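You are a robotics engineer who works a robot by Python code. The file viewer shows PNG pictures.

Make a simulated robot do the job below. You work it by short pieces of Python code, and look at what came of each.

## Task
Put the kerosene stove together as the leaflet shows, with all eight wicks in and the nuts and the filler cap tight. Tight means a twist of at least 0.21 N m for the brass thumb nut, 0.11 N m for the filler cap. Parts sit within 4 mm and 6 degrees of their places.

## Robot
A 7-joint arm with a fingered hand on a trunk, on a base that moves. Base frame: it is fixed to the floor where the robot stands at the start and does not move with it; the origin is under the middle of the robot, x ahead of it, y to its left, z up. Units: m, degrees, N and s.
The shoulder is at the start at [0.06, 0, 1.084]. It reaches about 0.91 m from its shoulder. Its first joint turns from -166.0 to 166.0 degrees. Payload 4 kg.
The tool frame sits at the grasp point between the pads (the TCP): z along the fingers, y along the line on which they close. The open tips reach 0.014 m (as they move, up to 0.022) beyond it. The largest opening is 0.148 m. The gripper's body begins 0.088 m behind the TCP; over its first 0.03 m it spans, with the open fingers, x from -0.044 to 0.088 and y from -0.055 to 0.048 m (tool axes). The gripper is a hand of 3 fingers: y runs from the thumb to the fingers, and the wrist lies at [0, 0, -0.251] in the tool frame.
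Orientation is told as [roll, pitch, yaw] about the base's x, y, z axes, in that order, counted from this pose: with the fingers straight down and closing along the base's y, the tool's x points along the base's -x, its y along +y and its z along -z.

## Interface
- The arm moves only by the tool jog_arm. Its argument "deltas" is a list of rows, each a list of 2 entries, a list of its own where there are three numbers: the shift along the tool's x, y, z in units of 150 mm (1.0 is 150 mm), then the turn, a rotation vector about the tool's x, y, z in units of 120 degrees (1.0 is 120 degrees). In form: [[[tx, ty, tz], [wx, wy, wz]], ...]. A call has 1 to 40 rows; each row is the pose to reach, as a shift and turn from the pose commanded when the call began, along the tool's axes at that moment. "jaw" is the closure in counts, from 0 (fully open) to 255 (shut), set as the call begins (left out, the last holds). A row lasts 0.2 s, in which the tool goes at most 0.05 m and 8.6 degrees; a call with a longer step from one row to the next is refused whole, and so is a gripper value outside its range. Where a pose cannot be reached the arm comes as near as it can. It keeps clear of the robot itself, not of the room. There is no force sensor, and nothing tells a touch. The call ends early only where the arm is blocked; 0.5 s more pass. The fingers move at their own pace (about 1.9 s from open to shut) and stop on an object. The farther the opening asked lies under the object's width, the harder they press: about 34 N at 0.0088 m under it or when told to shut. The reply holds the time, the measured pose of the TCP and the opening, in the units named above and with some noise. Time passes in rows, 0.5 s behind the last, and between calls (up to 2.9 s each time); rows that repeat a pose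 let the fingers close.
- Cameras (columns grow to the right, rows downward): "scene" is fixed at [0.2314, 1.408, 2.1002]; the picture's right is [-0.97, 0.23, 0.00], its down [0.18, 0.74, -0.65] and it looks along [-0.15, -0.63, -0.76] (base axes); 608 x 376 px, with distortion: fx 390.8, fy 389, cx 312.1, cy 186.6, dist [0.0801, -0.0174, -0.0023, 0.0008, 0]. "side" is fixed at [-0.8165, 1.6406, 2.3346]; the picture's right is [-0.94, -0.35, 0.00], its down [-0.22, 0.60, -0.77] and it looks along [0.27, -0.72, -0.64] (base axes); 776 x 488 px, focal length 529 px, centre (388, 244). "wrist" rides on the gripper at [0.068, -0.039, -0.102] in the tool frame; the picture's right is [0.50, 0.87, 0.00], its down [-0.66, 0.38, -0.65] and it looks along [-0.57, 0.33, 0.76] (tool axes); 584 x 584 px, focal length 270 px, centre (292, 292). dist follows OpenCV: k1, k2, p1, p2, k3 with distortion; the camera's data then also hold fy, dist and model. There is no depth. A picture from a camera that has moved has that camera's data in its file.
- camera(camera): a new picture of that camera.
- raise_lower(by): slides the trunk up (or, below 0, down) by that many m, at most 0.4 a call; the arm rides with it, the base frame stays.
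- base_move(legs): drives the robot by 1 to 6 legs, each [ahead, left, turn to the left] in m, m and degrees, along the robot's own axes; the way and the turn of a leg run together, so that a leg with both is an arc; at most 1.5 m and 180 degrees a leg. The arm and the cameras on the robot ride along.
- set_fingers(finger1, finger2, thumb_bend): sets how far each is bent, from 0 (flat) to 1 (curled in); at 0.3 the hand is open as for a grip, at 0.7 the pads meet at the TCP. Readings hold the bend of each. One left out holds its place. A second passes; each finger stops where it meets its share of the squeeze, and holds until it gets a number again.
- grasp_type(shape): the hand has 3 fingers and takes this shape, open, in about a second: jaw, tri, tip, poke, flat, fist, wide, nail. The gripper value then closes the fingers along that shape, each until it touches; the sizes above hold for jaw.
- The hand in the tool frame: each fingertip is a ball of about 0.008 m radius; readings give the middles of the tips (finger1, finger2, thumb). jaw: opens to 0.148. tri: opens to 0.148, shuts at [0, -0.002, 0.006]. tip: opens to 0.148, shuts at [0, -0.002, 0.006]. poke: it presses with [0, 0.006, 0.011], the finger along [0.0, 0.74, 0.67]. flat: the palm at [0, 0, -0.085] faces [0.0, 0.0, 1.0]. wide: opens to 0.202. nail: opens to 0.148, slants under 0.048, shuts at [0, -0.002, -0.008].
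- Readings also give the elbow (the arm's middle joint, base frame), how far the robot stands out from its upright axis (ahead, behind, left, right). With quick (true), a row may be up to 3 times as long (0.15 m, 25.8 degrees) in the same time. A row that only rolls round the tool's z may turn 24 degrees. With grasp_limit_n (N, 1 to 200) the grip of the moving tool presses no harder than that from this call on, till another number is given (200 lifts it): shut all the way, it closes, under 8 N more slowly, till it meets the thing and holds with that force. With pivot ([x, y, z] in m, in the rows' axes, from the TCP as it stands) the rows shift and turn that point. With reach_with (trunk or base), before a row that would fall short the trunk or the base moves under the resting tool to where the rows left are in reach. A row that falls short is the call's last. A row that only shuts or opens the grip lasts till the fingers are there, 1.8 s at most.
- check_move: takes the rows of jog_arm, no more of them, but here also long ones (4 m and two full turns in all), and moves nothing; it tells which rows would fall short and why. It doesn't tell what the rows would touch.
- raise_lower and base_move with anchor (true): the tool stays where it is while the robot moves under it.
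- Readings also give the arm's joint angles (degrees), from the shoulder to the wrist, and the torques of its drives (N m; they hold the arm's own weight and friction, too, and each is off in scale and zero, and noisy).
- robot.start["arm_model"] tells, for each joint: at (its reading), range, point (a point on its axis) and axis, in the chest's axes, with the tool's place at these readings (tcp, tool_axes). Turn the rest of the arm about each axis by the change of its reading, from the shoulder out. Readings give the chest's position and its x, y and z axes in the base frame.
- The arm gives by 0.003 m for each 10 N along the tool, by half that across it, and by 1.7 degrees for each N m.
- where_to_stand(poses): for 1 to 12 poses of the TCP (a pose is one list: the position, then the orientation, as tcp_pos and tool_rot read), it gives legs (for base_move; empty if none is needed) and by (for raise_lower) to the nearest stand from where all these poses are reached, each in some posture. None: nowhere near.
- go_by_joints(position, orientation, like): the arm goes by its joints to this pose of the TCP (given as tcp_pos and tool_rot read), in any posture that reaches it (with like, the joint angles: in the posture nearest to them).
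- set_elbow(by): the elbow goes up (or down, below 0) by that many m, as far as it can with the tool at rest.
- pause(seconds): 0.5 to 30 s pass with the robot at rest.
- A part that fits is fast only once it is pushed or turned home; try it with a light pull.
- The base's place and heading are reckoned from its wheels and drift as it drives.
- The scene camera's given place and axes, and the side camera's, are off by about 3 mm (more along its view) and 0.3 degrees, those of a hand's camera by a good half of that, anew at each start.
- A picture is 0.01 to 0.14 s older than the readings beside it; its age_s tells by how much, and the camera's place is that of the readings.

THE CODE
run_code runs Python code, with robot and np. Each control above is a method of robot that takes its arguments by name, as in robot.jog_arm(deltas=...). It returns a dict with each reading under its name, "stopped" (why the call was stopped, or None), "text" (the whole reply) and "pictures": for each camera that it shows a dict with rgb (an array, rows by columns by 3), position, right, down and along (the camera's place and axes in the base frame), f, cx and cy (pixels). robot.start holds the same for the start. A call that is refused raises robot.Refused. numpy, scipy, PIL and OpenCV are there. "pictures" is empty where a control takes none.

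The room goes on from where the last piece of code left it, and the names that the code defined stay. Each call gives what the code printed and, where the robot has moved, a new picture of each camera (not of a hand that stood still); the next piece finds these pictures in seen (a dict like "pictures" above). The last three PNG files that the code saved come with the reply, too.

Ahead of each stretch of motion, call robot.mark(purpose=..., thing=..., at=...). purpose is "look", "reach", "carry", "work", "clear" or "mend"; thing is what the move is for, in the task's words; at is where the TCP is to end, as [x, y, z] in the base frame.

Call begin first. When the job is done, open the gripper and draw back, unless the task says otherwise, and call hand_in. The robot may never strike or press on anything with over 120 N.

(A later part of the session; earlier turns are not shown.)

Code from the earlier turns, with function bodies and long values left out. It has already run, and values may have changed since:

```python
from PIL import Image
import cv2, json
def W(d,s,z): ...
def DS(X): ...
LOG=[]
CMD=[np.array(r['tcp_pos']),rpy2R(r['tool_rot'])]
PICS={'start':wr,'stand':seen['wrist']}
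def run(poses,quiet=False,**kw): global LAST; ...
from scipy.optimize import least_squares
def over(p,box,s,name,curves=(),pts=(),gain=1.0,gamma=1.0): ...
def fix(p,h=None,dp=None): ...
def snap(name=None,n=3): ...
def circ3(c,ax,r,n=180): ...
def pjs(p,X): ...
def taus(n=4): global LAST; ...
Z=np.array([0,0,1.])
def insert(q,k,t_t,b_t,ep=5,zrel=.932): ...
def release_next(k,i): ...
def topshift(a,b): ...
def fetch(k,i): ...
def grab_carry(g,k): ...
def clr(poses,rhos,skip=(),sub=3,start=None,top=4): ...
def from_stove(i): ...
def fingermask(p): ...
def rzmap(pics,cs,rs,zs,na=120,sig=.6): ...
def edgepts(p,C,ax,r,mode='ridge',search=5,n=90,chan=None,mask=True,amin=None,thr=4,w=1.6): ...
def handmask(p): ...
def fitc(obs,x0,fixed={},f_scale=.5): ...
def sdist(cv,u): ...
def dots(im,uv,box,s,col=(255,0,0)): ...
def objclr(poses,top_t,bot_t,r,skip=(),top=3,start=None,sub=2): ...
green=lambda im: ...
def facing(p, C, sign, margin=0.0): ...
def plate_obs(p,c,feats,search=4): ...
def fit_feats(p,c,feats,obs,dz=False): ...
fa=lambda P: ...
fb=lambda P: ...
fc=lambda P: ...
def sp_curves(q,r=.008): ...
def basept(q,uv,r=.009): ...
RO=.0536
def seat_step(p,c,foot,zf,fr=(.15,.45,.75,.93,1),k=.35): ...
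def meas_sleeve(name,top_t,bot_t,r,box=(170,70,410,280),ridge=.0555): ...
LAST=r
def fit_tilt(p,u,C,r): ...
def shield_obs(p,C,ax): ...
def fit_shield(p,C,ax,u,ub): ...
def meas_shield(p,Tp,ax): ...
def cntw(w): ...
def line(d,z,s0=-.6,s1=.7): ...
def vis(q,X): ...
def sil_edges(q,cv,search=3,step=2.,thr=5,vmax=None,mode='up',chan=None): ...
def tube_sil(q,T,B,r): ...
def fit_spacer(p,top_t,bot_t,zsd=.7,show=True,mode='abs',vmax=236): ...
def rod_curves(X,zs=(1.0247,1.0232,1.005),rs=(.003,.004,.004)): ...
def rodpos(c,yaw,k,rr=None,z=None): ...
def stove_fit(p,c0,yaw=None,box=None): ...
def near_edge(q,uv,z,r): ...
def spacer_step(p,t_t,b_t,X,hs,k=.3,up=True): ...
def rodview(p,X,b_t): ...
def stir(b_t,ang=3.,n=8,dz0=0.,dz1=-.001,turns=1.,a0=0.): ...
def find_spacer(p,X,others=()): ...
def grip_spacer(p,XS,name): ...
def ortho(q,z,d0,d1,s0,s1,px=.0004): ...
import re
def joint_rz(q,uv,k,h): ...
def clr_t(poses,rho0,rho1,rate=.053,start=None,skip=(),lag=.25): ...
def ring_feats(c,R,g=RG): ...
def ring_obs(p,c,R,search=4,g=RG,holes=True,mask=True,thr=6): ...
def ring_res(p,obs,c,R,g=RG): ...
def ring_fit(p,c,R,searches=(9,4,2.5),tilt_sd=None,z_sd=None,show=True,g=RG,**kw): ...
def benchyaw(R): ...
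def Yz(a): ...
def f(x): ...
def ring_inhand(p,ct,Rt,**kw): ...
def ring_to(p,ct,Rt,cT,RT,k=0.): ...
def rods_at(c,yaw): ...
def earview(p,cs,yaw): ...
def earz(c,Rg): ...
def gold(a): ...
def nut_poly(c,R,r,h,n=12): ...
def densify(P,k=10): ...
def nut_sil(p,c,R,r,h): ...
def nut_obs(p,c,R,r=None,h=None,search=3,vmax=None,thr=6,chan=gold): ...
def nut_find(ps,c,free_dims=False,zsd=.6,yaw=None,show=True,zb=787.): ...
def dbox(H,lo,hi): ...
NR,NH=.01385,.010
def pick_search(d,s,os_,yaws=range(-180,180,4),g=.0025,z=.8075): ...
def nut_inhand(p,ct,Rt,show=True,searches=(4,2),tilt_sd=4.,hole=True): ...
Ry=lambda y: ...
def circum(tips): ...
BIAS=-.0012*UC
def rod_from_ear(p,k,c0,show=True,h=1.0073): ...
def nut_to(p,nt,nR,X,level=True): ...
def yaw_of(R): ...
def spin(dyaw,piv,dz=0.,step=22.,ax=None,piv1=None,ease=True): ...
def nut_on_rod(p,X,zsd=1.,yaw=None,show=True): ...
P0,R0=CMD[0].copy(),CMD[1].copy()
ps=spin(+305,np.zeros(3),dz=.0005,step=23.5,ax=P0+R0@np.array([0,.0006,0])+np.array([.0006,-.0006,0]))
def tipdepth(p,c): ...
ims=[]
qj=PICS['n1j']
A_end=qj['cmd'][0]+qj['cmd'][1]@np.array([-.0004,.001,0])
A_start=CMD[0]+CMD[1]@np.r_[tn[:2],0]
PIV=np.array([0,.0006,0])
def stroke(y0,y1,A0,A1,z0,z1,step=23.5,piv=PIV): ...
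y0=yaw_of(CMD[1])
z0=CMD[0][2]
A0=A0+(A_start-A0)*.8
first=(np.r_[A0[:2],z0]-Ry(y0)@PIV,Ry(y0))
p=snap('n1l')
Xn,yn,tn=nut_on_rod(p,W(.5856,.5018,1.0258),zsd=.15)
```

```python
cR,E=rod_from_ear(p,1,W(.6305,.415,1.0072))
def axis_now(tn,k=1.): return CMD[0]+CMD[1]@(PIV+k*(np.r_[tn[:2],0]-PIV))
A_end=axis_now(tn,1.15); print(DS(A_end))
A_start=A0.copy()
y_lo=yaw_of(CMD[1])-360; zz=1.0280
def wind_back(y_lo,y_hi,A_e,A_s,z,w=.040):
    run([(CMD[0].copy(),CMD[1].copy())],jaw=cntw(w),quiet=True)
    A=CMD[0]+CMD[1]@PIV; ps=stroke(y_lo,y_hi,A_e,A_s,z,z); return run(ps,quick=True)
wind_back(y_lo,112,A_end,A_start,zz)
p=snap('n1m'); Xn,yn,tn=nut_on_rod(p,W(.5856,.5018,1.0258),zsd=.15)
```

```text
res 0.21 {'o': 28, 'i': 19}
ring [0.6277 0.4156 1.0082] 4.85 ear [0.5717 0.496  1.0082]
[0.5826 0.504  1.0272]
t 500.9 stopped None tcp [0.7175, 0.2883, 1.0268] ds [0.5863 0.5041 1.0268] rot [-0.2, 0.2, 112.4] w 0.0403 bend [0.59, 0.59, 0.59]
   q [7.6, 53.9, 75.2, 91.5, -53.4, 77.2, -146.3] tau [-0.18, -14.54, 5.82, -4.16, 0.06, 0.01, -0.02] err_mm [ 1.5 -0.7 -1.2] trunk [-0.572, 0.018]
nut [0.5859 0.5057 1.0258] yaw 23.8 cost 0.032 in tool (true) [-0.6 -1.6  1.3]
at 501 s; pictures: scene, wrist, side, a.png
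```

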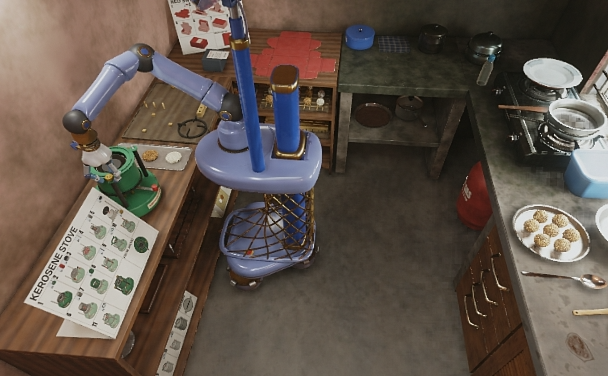

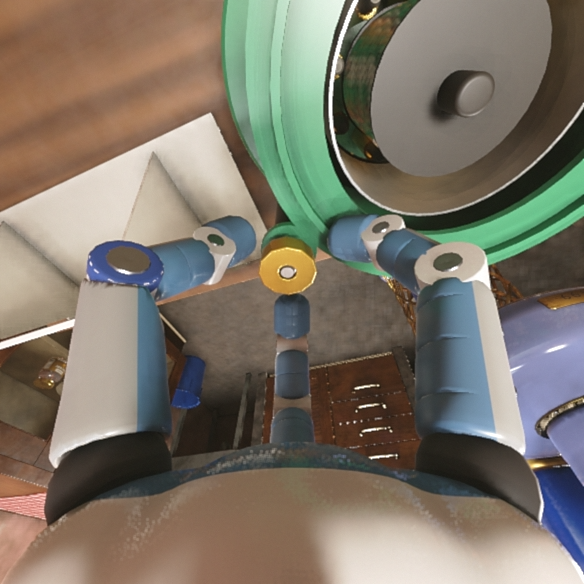

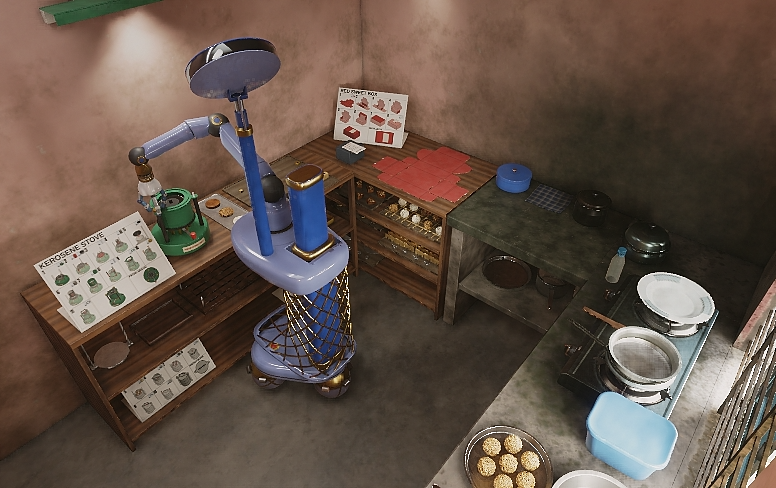

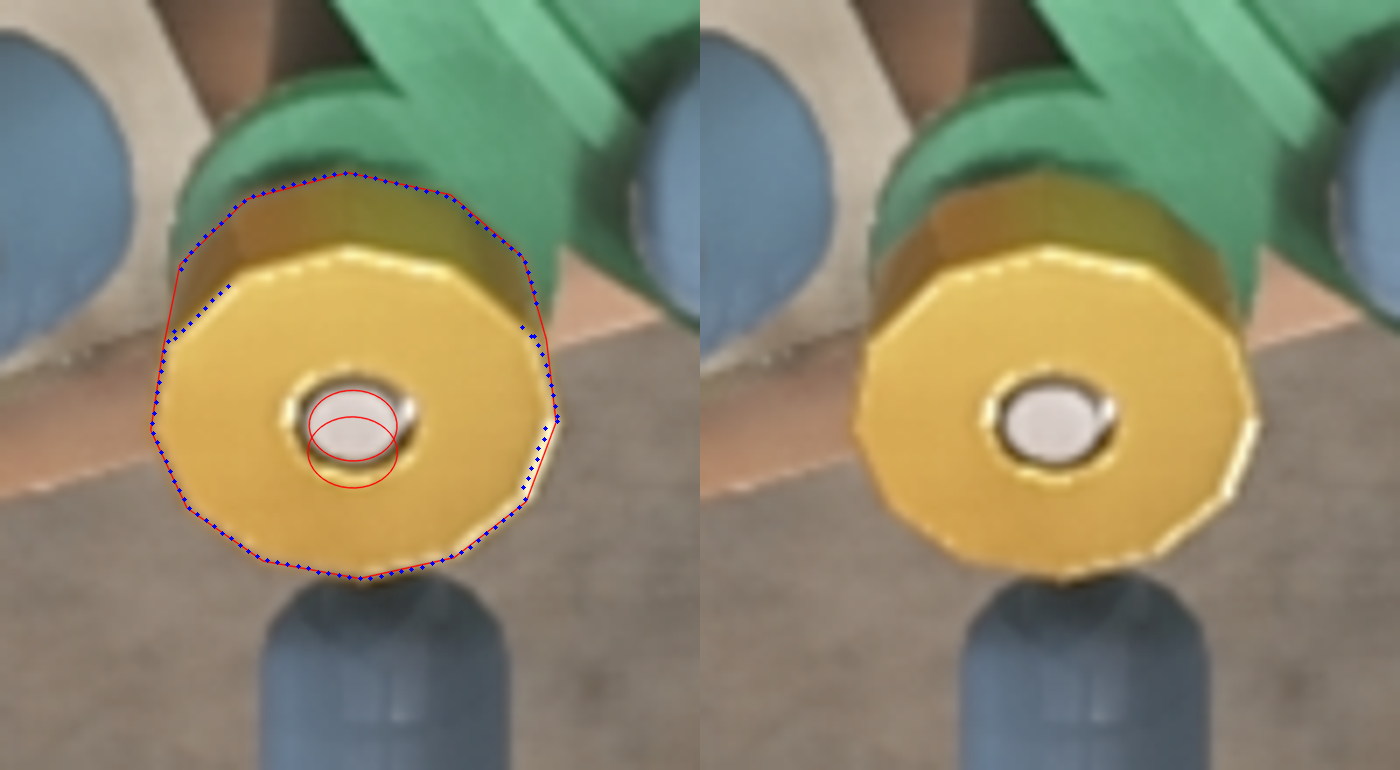

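```python
def ring_c(p,c0):
    x=np.array([c0[0],c0[1],.086,1.0072])
    for se in (8,4,2.5):
        C=np.r_[x[:2],x[3]]; ears=[e+[0,0,1.0072] for e in rods_at(C,-3)]
        uo=edgepts(p,C,Z,.086,mode='down',chan=green,search=se,n=160,thr=6,amin=lambda X:facing(p,C,-1,-.004)(X)&(np.min([np.linalg.norm(X-e,axis=1) for e in ears],0)>.022))
        ui=edgepts(p,C,Z,.0578,mode='up',chan=green,search=se,n=120,thr=6,amin=facing(p,C,1,-.006))
        us=edgepts(p,np.r_[x[:2],.9931],Z,RO,search=se,thr=8,n=120,w=1.3)
        def f(y):
            C=np.r_[y/1000,1.0072]; r=[sdist(pjs(p,circ3(C,Z,rr,240)),u) for rr,u in ((.086,uo),(.0578,ui)) if len(u)]
            if len(us): r.append(.5*sdist(pjs(p,circ3(np.r_[y/1000,.9931],Z,RO,200)),us))
            return np.concatenate(r)
        s=least_squares(f,x[:2]*1000,loss='cauchy',f_scale=.5); x[:2]=s.x/1000
    return np.r_[x[:2],1.0072]-p['R']@BIAS,np.median(np.abs(s.fun)),len(s.fun)
for n in ('rg10','n1d','n1i','n1j','n1k','n1l','n1m'):
    q=fix(PICS[n]); c,r,k=ring_c(q,W(.6307,.415,1.0072)); print(n,DS(c).round(4),round(r,2),k,'tcp',DS(q['tcp']).round(4),DS(q['read'][0]).round(4),q['tau'])
```

```text
rg10 [0.6312 0.4152 1.0072] 0.2 256 tcp [0.6359 0.4129 1.0585] [0.6357 0.413  1.0581] [-0.49, -13.36, 3.11, -5.91, 0.03, 0.02, 0.02]
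n1d [0.6307 0.4147 1.0072] 0.19 136 tcp [0.5892 0.5011 1.0642] [0.5888 0.5015 1.0643] [-0.33, -14.28, 5.54, -4.67, 0.01, 0.01, -0.01]
n1i [0.6307 0.4147 1.0072] 0.22 109 tcp [0.5876 0.5017 1.0296] [0.5871 0.5022 1.0288] [-0.02, -13.31, 4.64, -3.89, -0.35, -0.2, 0.02]
n1j [0.631  0.4141 1.0072] 0.2 122 tcp [0.5874 0.5022 1.0288] [0.5879 0.5022 1.0285] [-0.19, -14.06, 0.28, -5.07, -0.18, 0.11, 0.04]
n1k [0.6282 0.4148 1.0072] 0.37 75 tcp [0.5871 0.5005 1.0289] [0.5863 0.4998 1.029 ] [0.36, -13.82, 5.5, -4.1, -0.36, -0.03, -0.01]
n1l [0.6283 0.4154 1.0072] 0.45 88 tcp [0.5876 0.5024 1.0272] [0.5879 0.5028 1.0275] [-0.12, -16.96, 0.32, -5.62, 0.01, 1.02, -0.01]
n1m [0.6284 0.4156 1.0072] 0.21 113 tcp [0.5862 0.5038 1.0271] [0.5863 0.5041 1.0268] [-0.18, -14.54, 5.82, -4.16, 0.06, 0.01, -0.02]
at 501 s; pictures: none, as the robot has not moved
```

```python
def roll_rows(dyaw,step=23.8):
    P0=CMD[0].copy(); R0=CMD[1].copy(); n=max(1,int(np.ceil(abs(dyaw)/step+.7))); st=np.ones(n)
    if n>2: st[0]=.7; st[-1]=.6
    return [(P0,Yz(dyaw*t)@R0) for t in np.cumsum(st)/st.sum()]
def centre(tn,z,k=.85,piv=np.array([0,.0003,0])):
    P=CMD[0]+CMD[1]@((np.r_[tn[:2],0]-piv)*k); return (np.r_[P[:2],z],Ry(yaw_of(CMD[1])))
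run([centre(tn,1.0283)],quiet=True)
here=lambda:[(CMD[0].copy(),CMD[1].copy())]
run(here()+roll_rows(-340),jaw=255,grasp_limit_n=8)
p=snap('n1n'); Xn,yn,tn=nut_on_rod(p,np.r_[Xn[:2],1.025],zsd=.15); print(p['tips'],DS(ring_c(p,W(.6284,.4156,1.0072))[0]))
```

```text
t 505.8 stopped None tcp [0.7178, 0.2898, 1.0268] ds [0.5861 0.5057 1.0268] rot [-0.3, 0.1, 132.0] w 0.0265 bend [0.65, 0.65, 0.63]
   q [-34.5, 29.5, 4.0, 91.4, -2.3, 58.9, 158.4] tau [2.21, -16.41, -1.97, -6.1, -1.11, 0.16, 0.04] err_mm [ 0.5 -0.3 -1.5] trunk [-0.572, 0.018]
nut [0.5868 0.5052 1.025 ] yaw 29.5 cost 0.04 in tool (true) [1.7 0.1 2. ]
[[0.0191, 0.0054, 0.0036], [-0.016, 0.0088, 0.0035], [0.0008, -0.0185, 0.0058]] [0.6286 0.4157 1.0072]
at 506 s; pictures: scene, wrist, side, a.png
```

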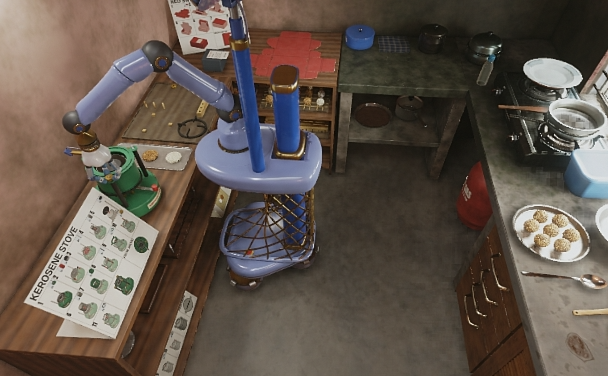

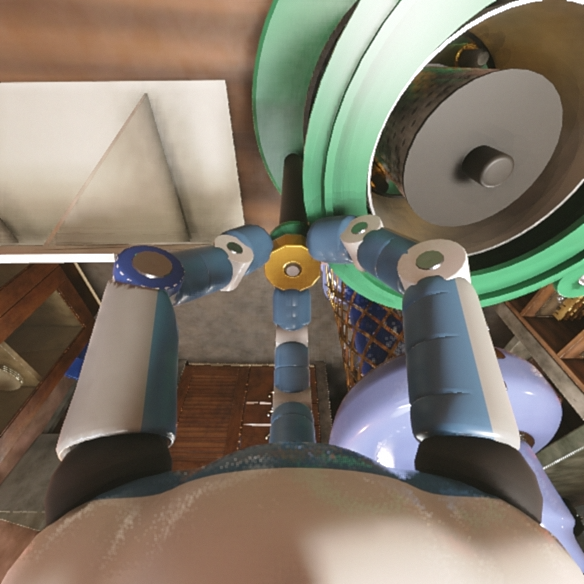

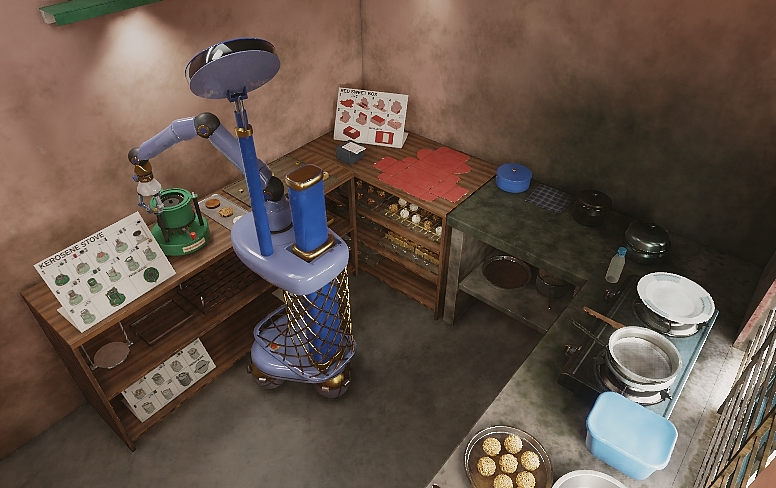

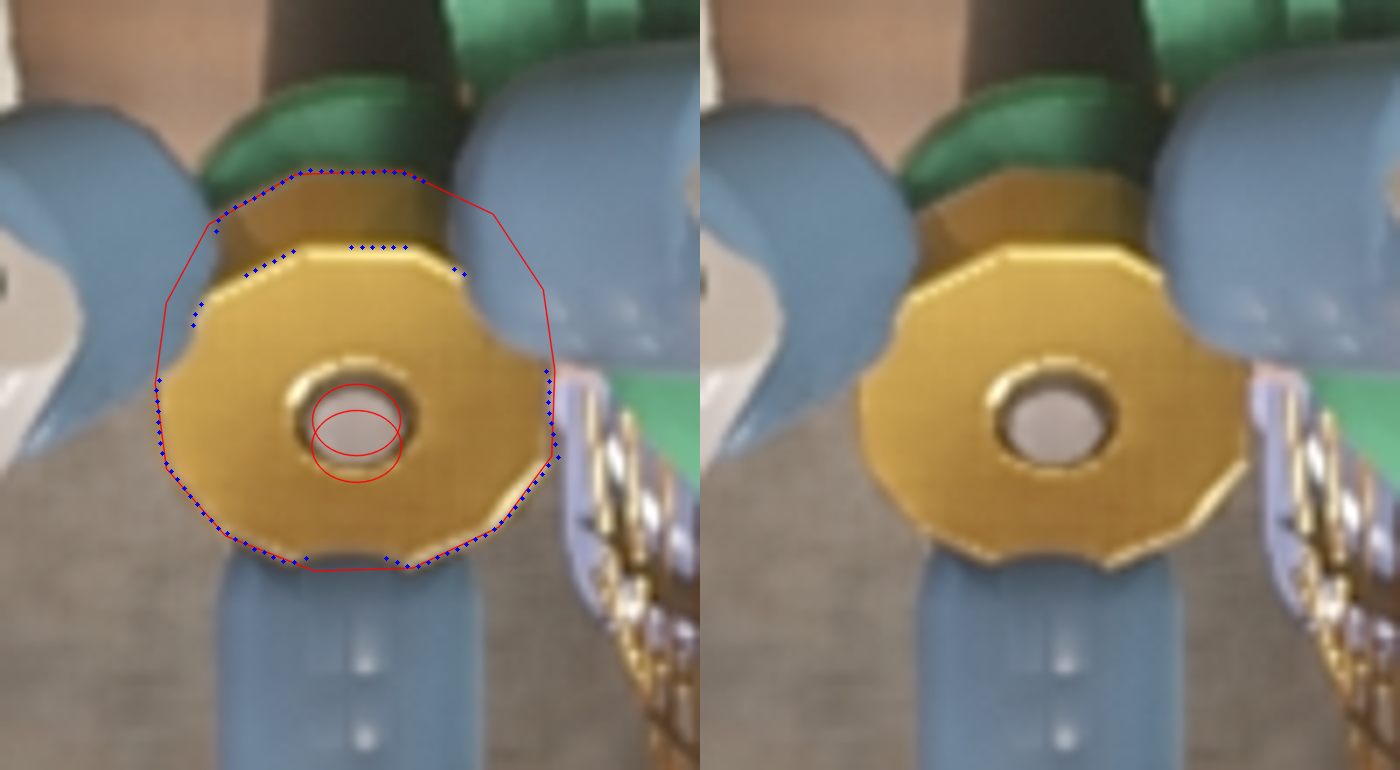

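```python
def back(dyaw,z,tn,w=.040):
    run([centre(tn,z,k=.6)],jaw=cntw(w),quiet=True)
    return run(roll_rows(dyaw))
back(340,1.029,tn)
p=snap('n1o'); Xn,yn,tn=nut_on_rod(p,np.r_[Xn[:2],1.0253],zsd=.15); print(DS(ring_c(p,W(.6284,.4156,1.0072))[0]))
```

```text
t 510.2 stopped None tcp [0.7189, 0.288, 1.0291] ds [0.5877 0.5043 1.0291] rot [-0.3, 0.2, 112.4] w 0.0406 bend [0.59, 0.59, 0.59]
   q [7.5, 53.8, 75.0, 91.1, -53.3, 77.1, -146.8] tau [0.02, -15.25, 5.79, -3.69, -0.03, -0.13, 0.02] err_mm [ 0.8 -1.4  0.1] trunk [-0.572, 0.018]
nut [0.5857 0.5062 1.0253] yaw 26.3 cost 0.036 in tool (true) [-2.1 -0.3  3.3]
[0.6273 0.4164 1.0072]
at 510 s; pictures: scene, wrist, side, a.png
```

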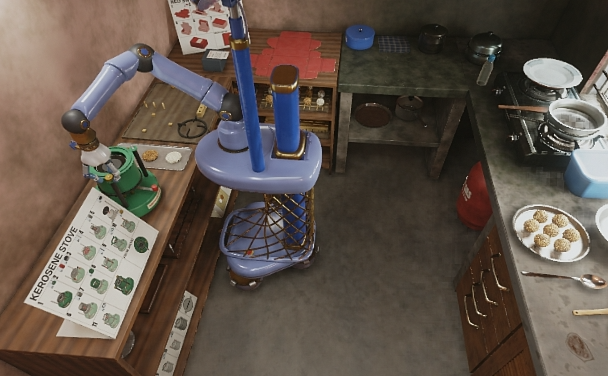

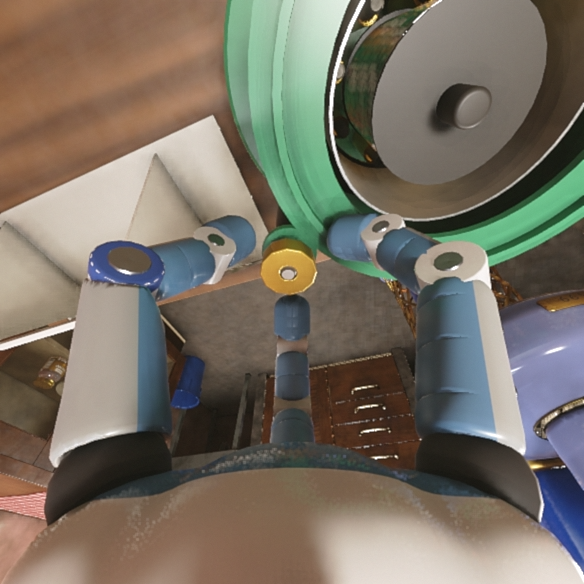

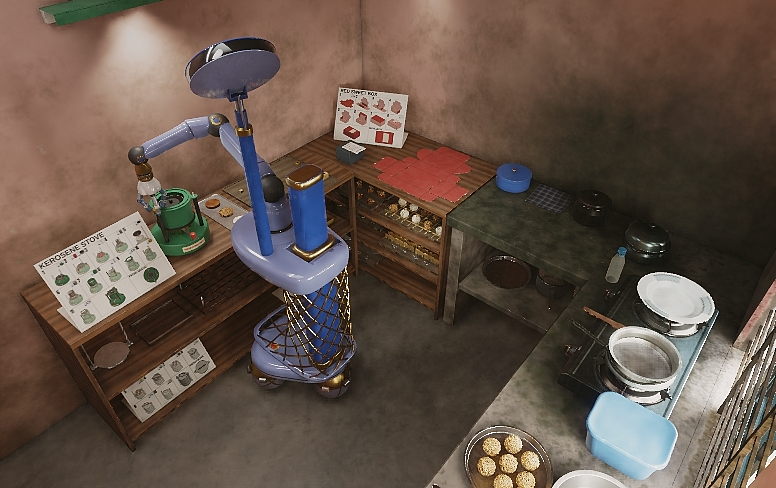

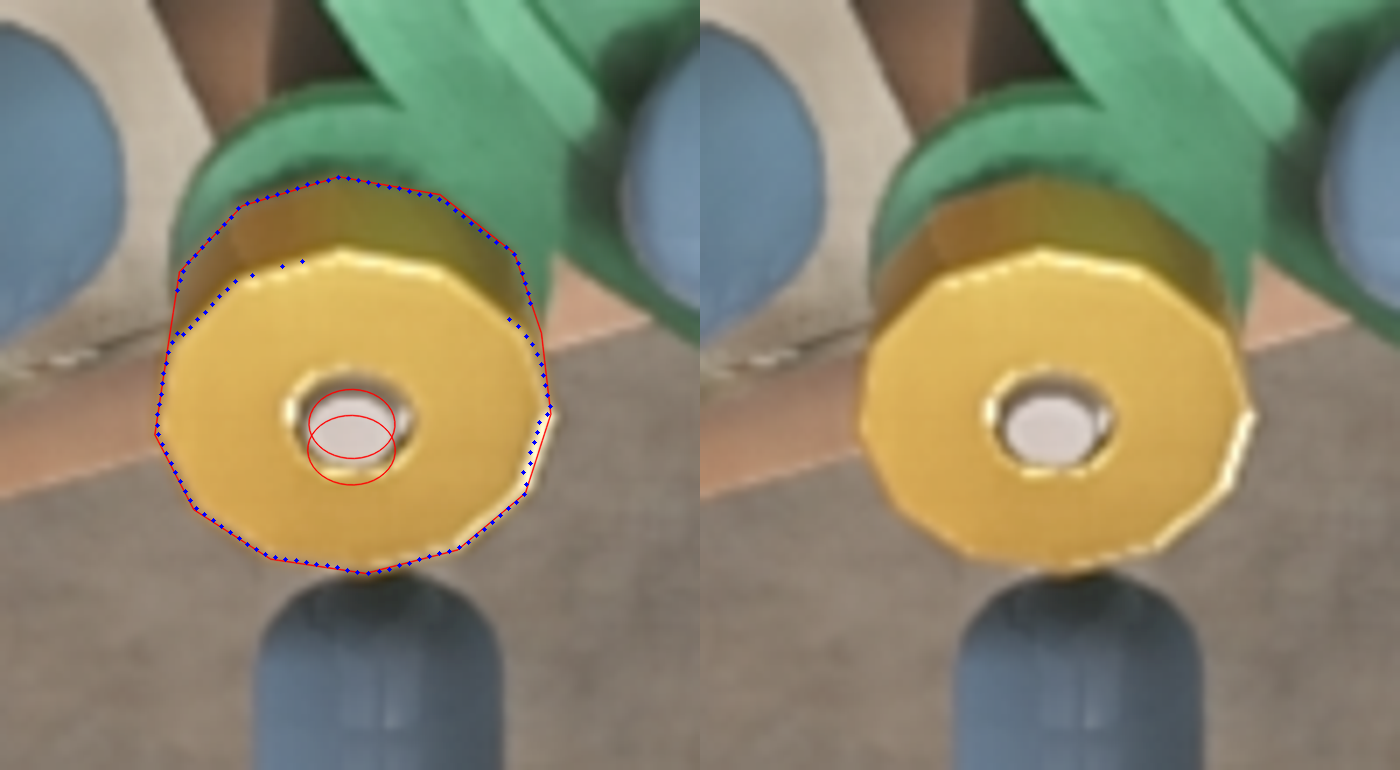

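```python
run([centre(tn,1.0278,k=.7)],quiet=True)
run(here()+roll_rows(-85),jaw=255,grasp_limit_n=8)
y_prev=yn
p=snap('n1p'); Xn,yn,tn=nut_on_rod(p,np.r_[Xn[:2],1.025],zsd=.15); print(p['tips'],'expected yaw',(y_prev-85)%30)
```

```text
t 513.2 stopped None tcp [0.7188, 0.2883, 1.027] ds [0.5875 0.5046 1.027 ] rot [-0.1, 0.1, 26.8] w 0.0256 bend [0.66, 0.63, 0.64]
   q [1.2, 43.1, 58.7, 91.0, -39.0, 68.6, -70.0] tau [-2.5, -14.67, 6.41, -5.4, 0.79, -0.75, -0.02] err_mm [ 0.9 -2.6 -0.8] trunk [-0.572, 0.018]
nut [0.5867 0.5077 1.025 ] yaw 17.5 cost 0.051 in tool (true) [-1.   2.6  2.4]
[[0.0173, 0.0039, 0.0027], [-0.0194, 0.01, 0.0063], [0.0003, -0.0159, 0.0047]] expected yaw 1.2733580266534688
at 513 s; pictures: scene, wrist, side, a.png
```

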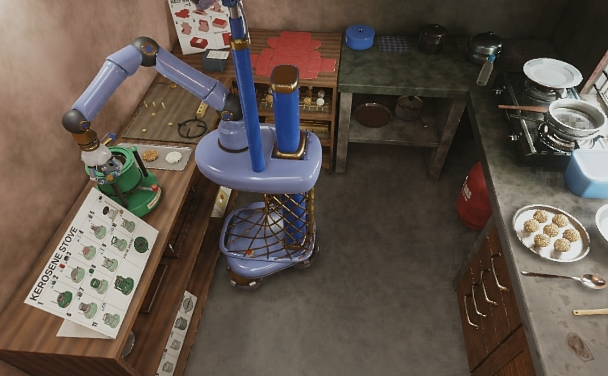

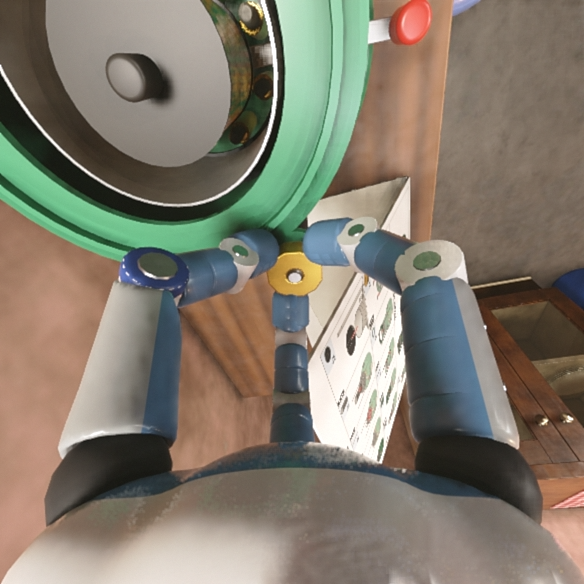

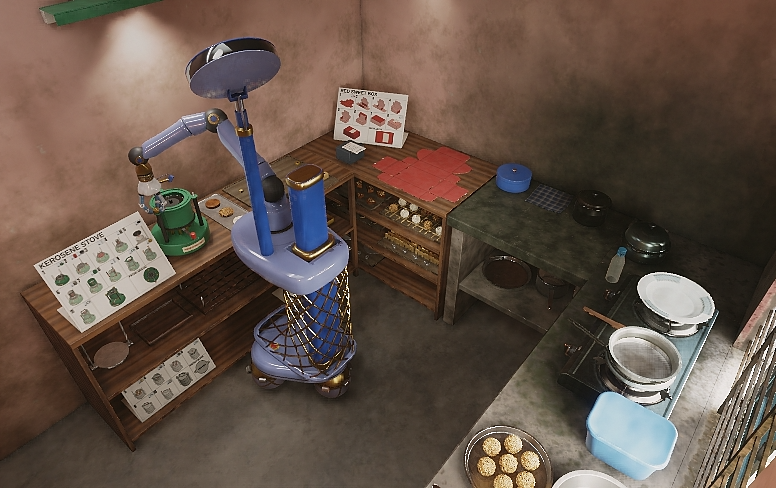

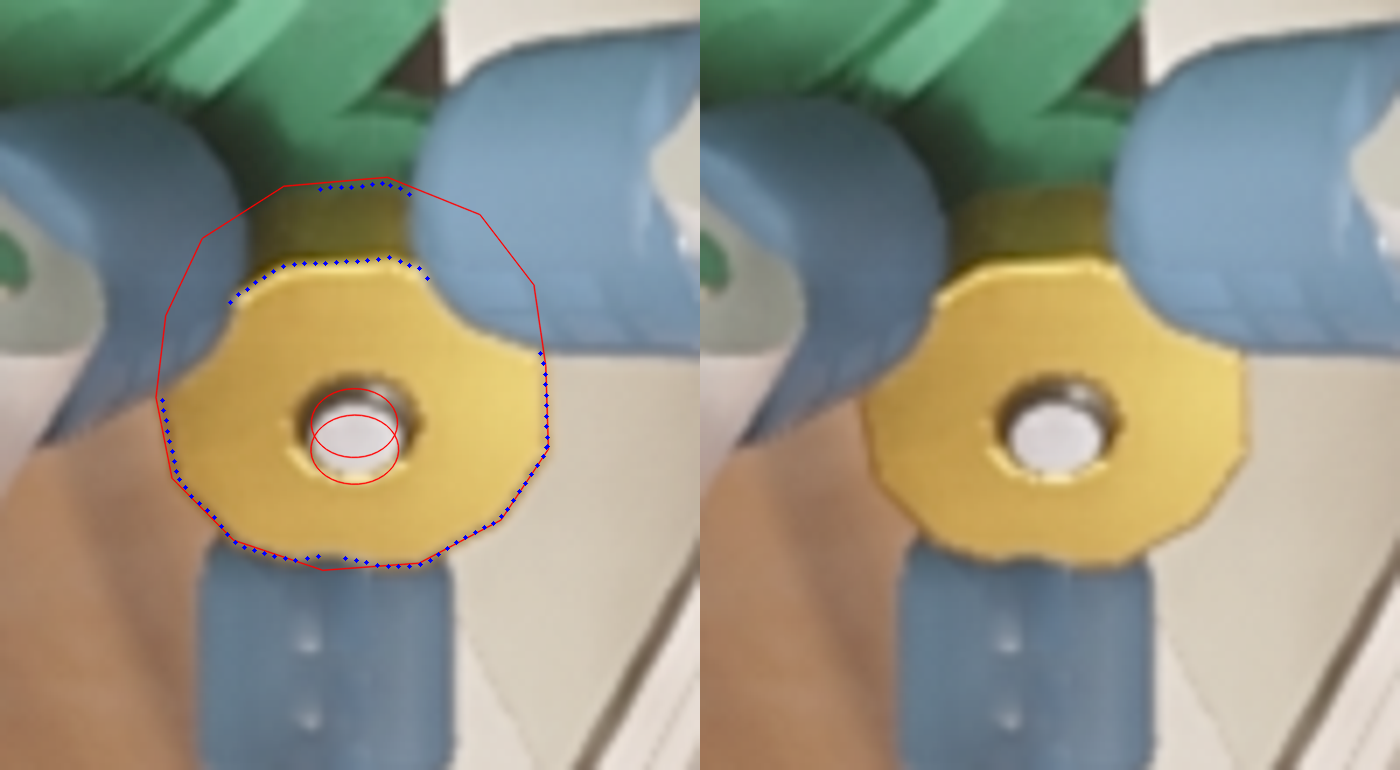

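```python
t=taus(3); print(LAST['fingertips'])
import ast
for tx in LOG:
    try:
        ck=float(re.search(r'clock: ([\d.]+)',tx).group(1)); w=float(re.search(r'width: ([\d.]+)',tx).group(1))
        tips=np.array(ast.literal_eval(re.search(r'fingertips: (.*)',tx).group(1))); tq=ast.literal_eval(re.search(r'joint torques: (.*)',tx).group(1)); q=ast.literal_eval(re.search(r'joint angles: (.*)',tx).group(1))
        pos=DS(np.array(ast.literal_eval(re.search(r'tcp_pos: (.*)',tx).group(1))))
        az=np.degrees(np.arctan2(tips[:,1],tips[:,0]))-[30,150,-90]
        if (ck<200 and .02<w<.045 and pos[1]>.2 and pos[0]>.6) or ck>482: print(ck,w,az.round(0),'J7',tq[6],'q7',q[6],'J1',tq[0],re.search(r'tool_rot: (.*)',tx).group(1))
    except Exception as e: pass
```

```text
tau [ -1.743 -14.77    6.097  -4.577   0.793  -0.15   -0.033] sd [0.09  0.093 0.087 0.054 0.019 0.024 0.021]
[[0.0178, 0.0014, 0.0027], [-0.0173, 0.0118, 0.005], [0.0003, -0.0159, 0.0047]]
70.6 0.0231 [-1. -0.  1.] J7 -0.06 q7 43.9 J1 0.19 [-56.1, 0.0, -170.9]
78.0 0.0233 [-1.  0.  1.] J7 0.02 q7 45.3 J1 -0.32 [-55.9, -0.2, -171.0]
86.7 0.0235 [-1. -0.  1.] J7 -0.05 q7 46.1 J1 0.21 [-55.9, 0.1, -170.9]
94.1 0.023 [-2. -1.  1.] J7 0.02 q7 47.2 J1 0.72 [-55.7, 0.0, -170.8]
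101.7 0.0236 [1. 0. 1.] J7 -0.01 q7 48.5 J1 -0.88 [-56.0, 0.3, -170.8]
109.3 0.024 [-1.  1.  1.] J7 0.01 q7 51.2 J1 -0.25 [-55.9, -0.1, -170.7]
116.8 0.0233 [0. 0. 1.] J7 0.0 q7 53.4 J1 0.1 [-56.1, 0.2, -170.5]
124.7 0.0239 [-2. -1.  1.] J7 -0.04 q7 -83.3 J1 -0.36 [-56.0, 0.1, -170.8]
132.4 0.0236 [ 0. -0.  1.] J7 -0.05 q7 55.1 J1 -0.12 [-55.9, 0.0, -170.6]
144.1 0.023 [-1. -1.  1.] J7 -0.05 q7 54.9 J1 -0.4 [-55.8, -0.1, -170.7]
157.8 0.0233 [ 0. -1.  1.] J7 0.0 q7 56.5 J1 -0.12 [-50.8, 0.0, 179.1]
158.5 0.0236 [-0.  1.  1.] J7 0.0 q7 56.3 J1 0.05 [-51.0, 0.0, 179.0]
174.3 0.0232 [1. 1. 1.] J7 0.03 q7 112.4 J1 0.16 [-8.7, -14.4, 146.5]
176.7 0.0311 [ 1.  0. -0.] J7 -0.03 q7 113.5 J1 -0.04 [-8.6, -14.9, 146.4]
177.6 0.0311 [ 1.  0. -0.] J7 -0.05 q7 113.4 J1 0.17 [-8.6, -14.9, 146.4]
185.6 0.0305 [-6. -8.  1.] J7 -0.06 q7 112.1 J1 -1.44 [-9.5, -16.3, 146.7]
189.6 0.023 [63. -5.  1.] J7 0.14 q7 127.5 J1 -0.36 [-9.5, -16.4, 124.2]
192.4 0.0446 [-1. -1. -1.] J7 0.01 q7 128.1 J1 -0.46 [-9.6, -16.4, 123.5]
482.5 0.0235 [ 1. -2. -1.] J7 0.0 q7 -124.9 J1 0.56 [-0.5, 0.1, 88.0]
482.9 0.0236 [ 1. -2. -1.] J7 0.02 q7 -124.8 J1 -0.02 [-0.5, 0.1, 88.0]
486.1 0.0257 [4. 2. 0.] J7 0.04 q7 132.5 J1 -0.19 [0.0, 0.3, 159.7]
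487.4 0.0362 [-0.  3.  0.] J7 -0.02 q7 132.4 J1 0.07 [0.2, 0.4, 160.1]
490.6 0.0357 [ 1. -3. -2.] J7 -0.01 q7 -140.4 J1 0.36 [-0.1, 0.1, 105.5]
491.3 0.0351 [ 1.  0. -2.] J7 -0.03 q7 -140.2 J1 -0.51 [-0.1, 0.2, 105.3]
495.6 0.023 [ 3.  2. -0.] J7 -0.01 q7 159.9 J1 -0.12 [-0.2, 0.1, 129.8]
497.1 0.0418 [-1. -2. -1.] J7 -0.05 q7 159.7 J1 0.27 [0.0, 0.2, 130.3]
500.9 0.0403 [-0.  0. -1.] J7 -0.02 q7 -146.3 J1 -0.18 [-0.2, 0.2, 112.4]
501.3 0.041 [-0.  1. -1.] J7 0.02 q7 -146.2 J1 -0.37 [0.0, 0.1, 112.1]
505.8 0.0265 [-14.   1.   2.] J7 0.04 q7 158.4 J1 2.21 [-0.3, 0.1, 132.0]
506.5 0.0295 [-15.   2.   0.] J7 -0.05 q7 158.1 J1 1.07 [-0.3, 0.1, 132.0]
510.2 0.0406 [ 1. -0.  1.] J7 0.02 q7 -146.8 J1 0.02 [-0.3, 0.2, 112.4]
510.7 0.0406 [ 1. -0.  1.] J7 0.02 q7 -146.4 J1 -0.16 [-0.2, 0.2, 112.2]
513.2 0.0256 [-17.   3.   1.] J7 -0.02 q7 -70.0 J1 -2.5 [-0.1, 0.1, 26.8]
at 515 s; pictures: scene, wrist, side
```

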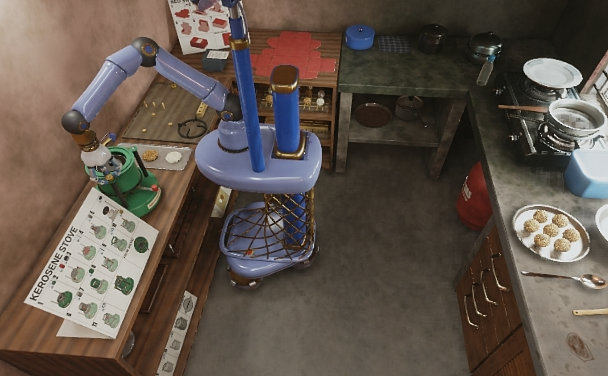

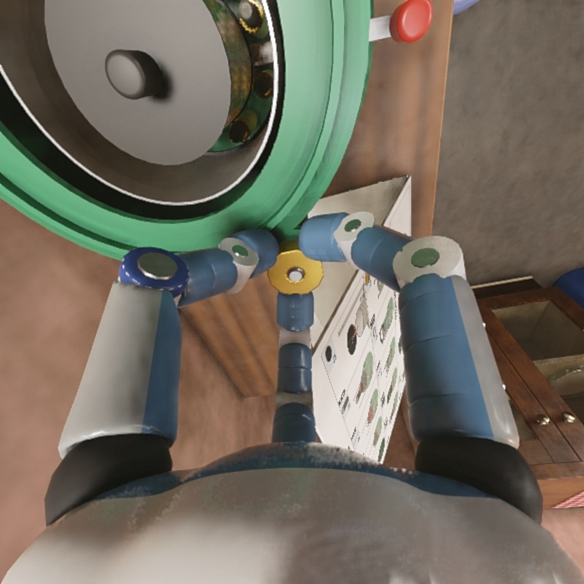

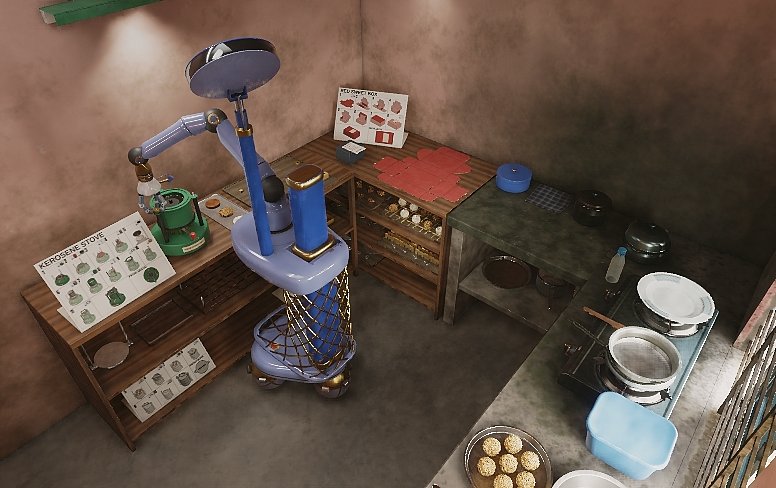

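```python
for tx in LOG:
    try:
        ck=float(re.search(r'clock: ([\d.]+)',tx).group(1)); w=float(re.search(r'width: ([\d.]+)',tx).group(1))
        tips=np.array(ast.literal_eval(re.search(r'fingertips: (.*)',tx).group(1))); tq=ast.literal_eval(re.search(r'joint torques: (.*)',tx).group(1)); q=ast.literal_eval(re.search(r'joint angles: (.*)',tx).group(1))
        pos=DS(np.array(ast.literal_eval(re.search(r'tcp_pos: (.*)',tx).group(1))))
        az=np.degrees(np.arctan2(tips[:,1],tips[:,0]))-[30,150,-90]
        if 184<ck<250 and pos[1]>.2: print(ck,re.search(r'shape: (.*)',tx).group(1),w,az.round(0),(np.hypot(tips[:,0],tips[:,1])*1000).round(1),(tips[:,2]*1000).round(1),'J7',tq[6],'q7',q[6],'J1',tq[0],re.search(r'tool_rot: (.*)',tx).group(1))
    except Exception as e: pass
print(robot.start['text'][:1500])
```

```text
185.6 fingers 0.0305 [-6. -8.  1.] [23.9 22.9 31.3] [10.8 10.2  6.1] J7 -0.06 q7 112.1 J1 -1.44 [-9.5, -16.3, 146.7]
189.6 fingers 0.023 [63. -5.  1.] [17.  22.7 21.3] [2.8 8.8 5.7] J7 0.14 q7 127.5 J1 -0.36 [-9.5, -16.4, 124.2]
192.4 jaw 0.0446 [-1. -1. -1.] [29.8 31.4 30.9] [6.8 6.1 6.1] J7 0.01 q7 128.1 J1 -0.46 [-9.6, -16.4, 123.5]
205.3 jaw 0.0042 [ 2. -0.  6.] [11.   9.7  8.3] [6.  5.8 5. ] J7 -0.06 q7 44.0 J1 0.47 [1.4, 0.0, -112.1]
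206.1 jaw 0.0042 [ 2. -0.  6.] [11.   9.7  8.3] [6.  5.8 5. ] J7 0.0 q7 43.3 J1 -0.02 [1.4, 0.0, -112.1]
207.4 jaw 0.0041 [ 5. -0.  6.] [10.9  9.7  8.3] [6.3 5.8 5. ] J7 -0.04 q7 43.8 J1 0.34 [1.4, 0.0, -112.1]
211.6 jaw 0.0049 [ 2. -0.  6.] [11.   9.7  8.3] [5.6 5.8 5. ] J7 0.0 q7 44.3 J1 -0.27 [1.4, 0.0, -112.1]
215.9 jaw 0.0126 [-3.  1. -3.] [15.1 14.  13.8] [5.6 6.1 6.3] J7 -0.03 q7 44.3 J1 0.03 [1.4, 0.0, -112.1]
226.7 jaw 0.0054 [2. 3. 4.] [ 9.7 10.6  8.4] [5.4 4.8 4.7] J7 -0.04 q7 55.7 J1 0.52 [1.4, -0.4, -119.9]
228.6 jaw 0.0054 [2. 3. 4.] [ 9.7 10.6  8.4] [5.4 4.8 4.7] J7 -0.02 q7 56.3 J1 0.12 [1.4, -0.4, -119.9]
229.9 jaw 0.012 [0. 2. 3.] [13.4 14.7 13.4] [5.  5.9 6.7] J7 -0.02 q7 56.3 J1 -0.13 [1.4, -0.4, -119.9]
241.5 jaw 0.0067 [-8. -0.  5.] [8.7 9.4 9.9] [5.8 4.7 4.1] J7 -0.06 q7 45.8 J1 0.01 [1.5, 0.0, -105.2]
243.6 jaw 0.0067 [-8.  2.  5.] [ 8.7 10.4  9.9] [5.8 5.5 4.1] J7 -0.06 q7 47.3 J1 -0.02 [2.4, 0.0, -105.0]
244.9 jaw 0.0134 [-1.  3. -2.] [14.  13.8 13.3] [5.9 5.8 4.6] J7 -0.07 q7 47.3 J1 -0.1 [2.4, 0.0, -105.0]
clock: 0.0
tcp_pos: [0.1507, -0.2825, 1.1436]
tool_rot: [0.0, 0.0, 0.0]
width: 0.1476
shape: jaw
bend: [0.3, 0.3, 0.3]
fingertips: [[0.0715, 0.0412, 0.0056], [-0.0707, 0.0412, 0.0061], [0.0003, -0.0818, 0.0064]]
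joint angles: [-3.5, -25.2, -55.3, 112.1, -20.6, 83.4, -136.6]
joint torques: [-0.07, 1.92, 2.88, -6.09, -0.03, -0.05, -0.02]
elbow: [-0.0667, -0.0368, 1.3955]
trunk travel left (down, up): [-0.519, 0.071]
robot x, y, heading: [-0.0019, -0.0047, -0.2]
stands out: [0.261, 0.285, 0.314, 0.373]
chest position: [0.0001, 0.0002, 1.0842]
chest axes: [[1.0, 0.0, 0.0001], [0.0, 1.0, 0.0], [-0.0001, 0.0, 1.0]]
at 515 s; pictures: none, as the robot has not moved
```

```python
p=snap('n1q'); Xn,yn,tn=nut_on_rod(p,np.r_[Xn[:2],1.025],zsd=.15,show=False)
run([centre(tn,1.0275,k=.5)]*2,jaw=cntw(.035))
p=snap('n1r'); Xn,yn,tn=nut_on_rod(p,np.r_[Xn[:2],1.025],zsd=.15); print(p['tips'],DS(ring_c(p,W(.6284,.4156,1.0072))[0]))
```

```text
nut [0.587 0.507 1.025] yaw 22.9 cost 0.051 in tool (true) [0.3 2.4 2.2]
t 515.6 stopped None tcp [0.7178, 0.2903, 1.0265] ds [0.586  0.5061 1.0265] rot [-0.2, 0.0, 27.1] w 0.0312 bend [0.64, 0.62, 0.63]
   q [1.0, 43.1, 58.8, 91.0, -39.0, 68.6, -70.0] tau [-0.19, -13.81, 5.01, -4.37, 0.12, -0.14, -0.07] err_mm [ 0.4 -1.5 -1. ] trunk [-0.572, 0.018]
nut [0.5869 0.5075 1.025 ] yaw 21.7 cost 0.057 in tool (true) [-0.3  0.2  2.5]
[[0.0209, 0.003, 0.0025], [-0.0188, 0.0139, 0.0046], [-0.0007, -0.0203, 0.0048]] [0.6284 0.4178 1.0072]
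at 516 s; pictures: scene, wrist, side, a.png
```

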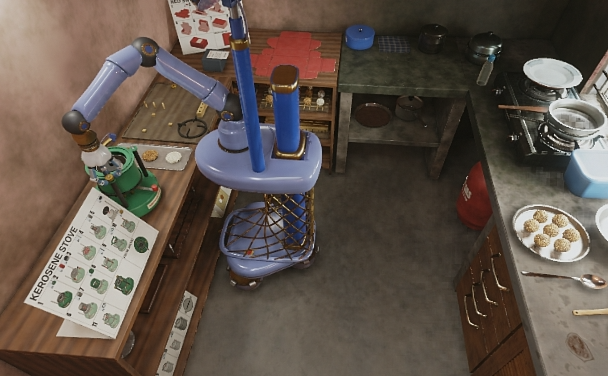

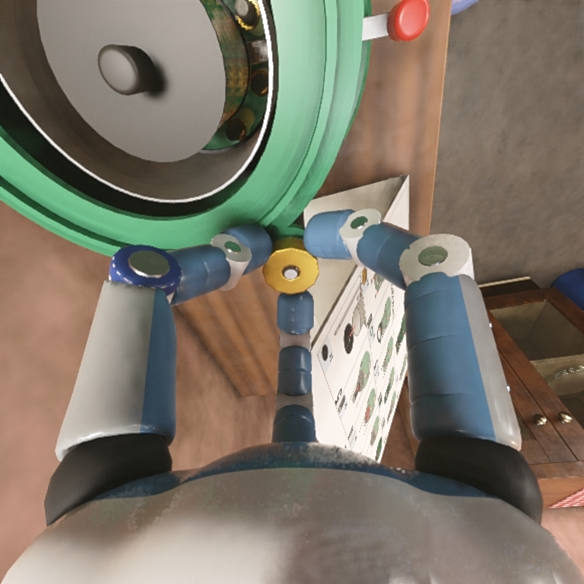

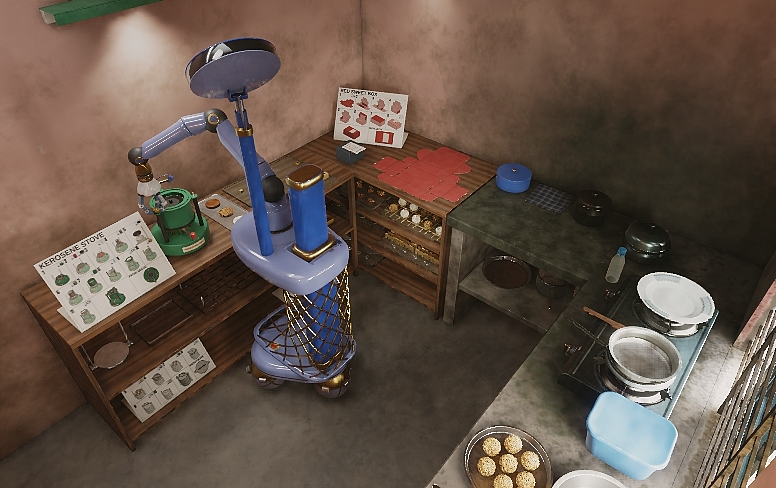

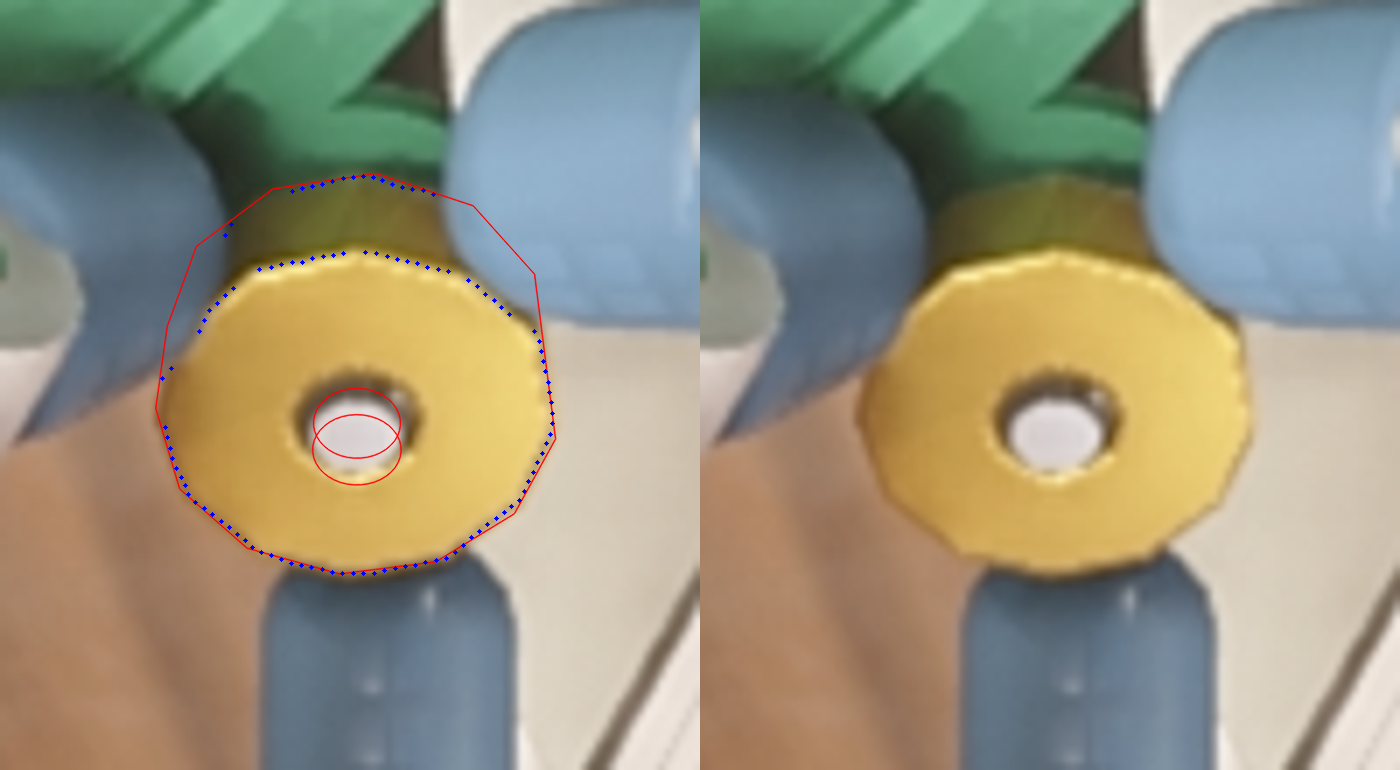

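```python
def fing_state(r=None):
    r=r or LAST; tips=np.array(r['fingertips']); az=np.degrees(np.arctan2(tips[:,1],tips[:,0]))-[30,150,-90]
    print('w',r['width'],'az',az.round(0),'rho',(np.hypot(tips[:,0],tips[:,1])*1000).round(1),'z',(tips[:,2]*1000).round(1),'J7',r['joint torques'][6],'J1,5,6',[r['joint torques'][i] for i in (0,4,5)])
LAST=robot.pause(seconds=.5); fing_state()
```

```text
w 0.0359 az [-18.  -5.   0.] rho [22.1 24.4 22.4] z [2.7 5.1 4.5] J7 -0.04 J1,5,6 [0.61, -0.16, 0.11]
at 516 s; pictures: scene, wrist, side
```

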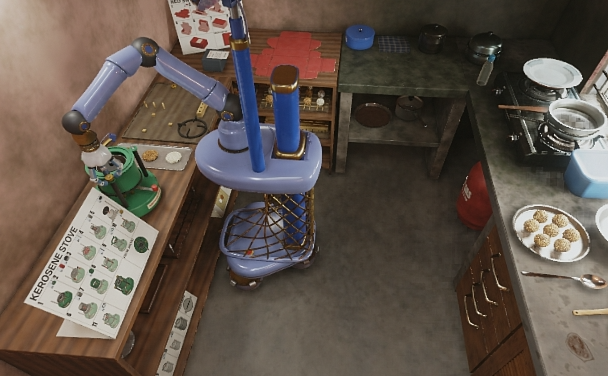

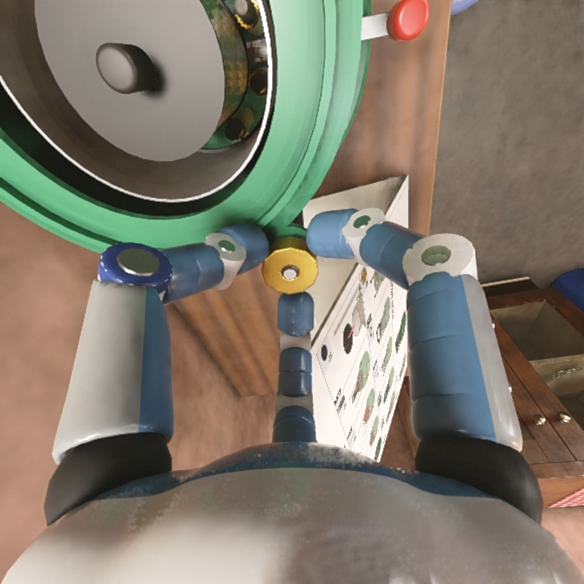

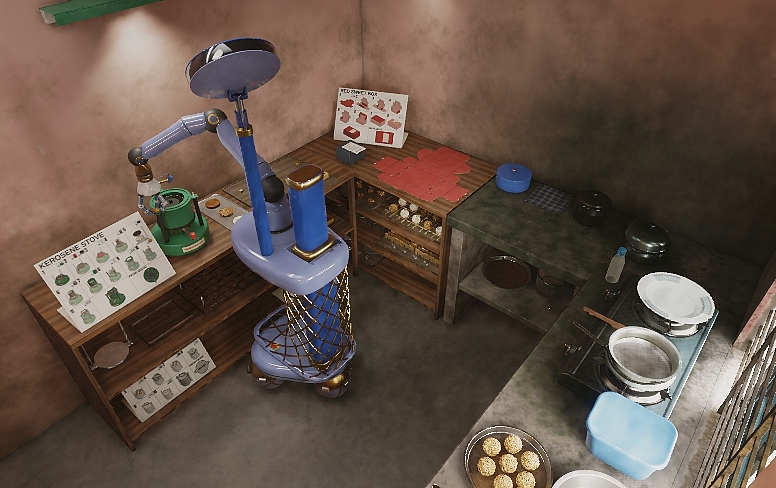

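```python
for i in range(2):
    LAST=robot.pause(seconds=1.); fing_state()
p=snap('n1s'); Xn,yn,tn=nut_on_rod(p,np.r_[Xn[:2],1.025],zsd=.15)
```

```text
w 0.0336 az [-18.  -5.  -0.] rho [22.1 24.4 21.2] z [2.7 5.1 4.9] J7 -0.02 J1,5,6 [0.3, -0.15, 0.15]
w 0.0324 az [-18.  -5.  -0.] rho [22.1 24.4 21.2] z [2.7 5.1 4.9] J7 0.0 J1,5,6 [0.58, -0.2, 0.23]
nut [0.587  0.5081 1.025 ] yaw 24.5 cost 0.058 in tool (true) [-0.3 -0.5  2.9]
at 518 s; pictures: scene, wrist, side, a.png
```

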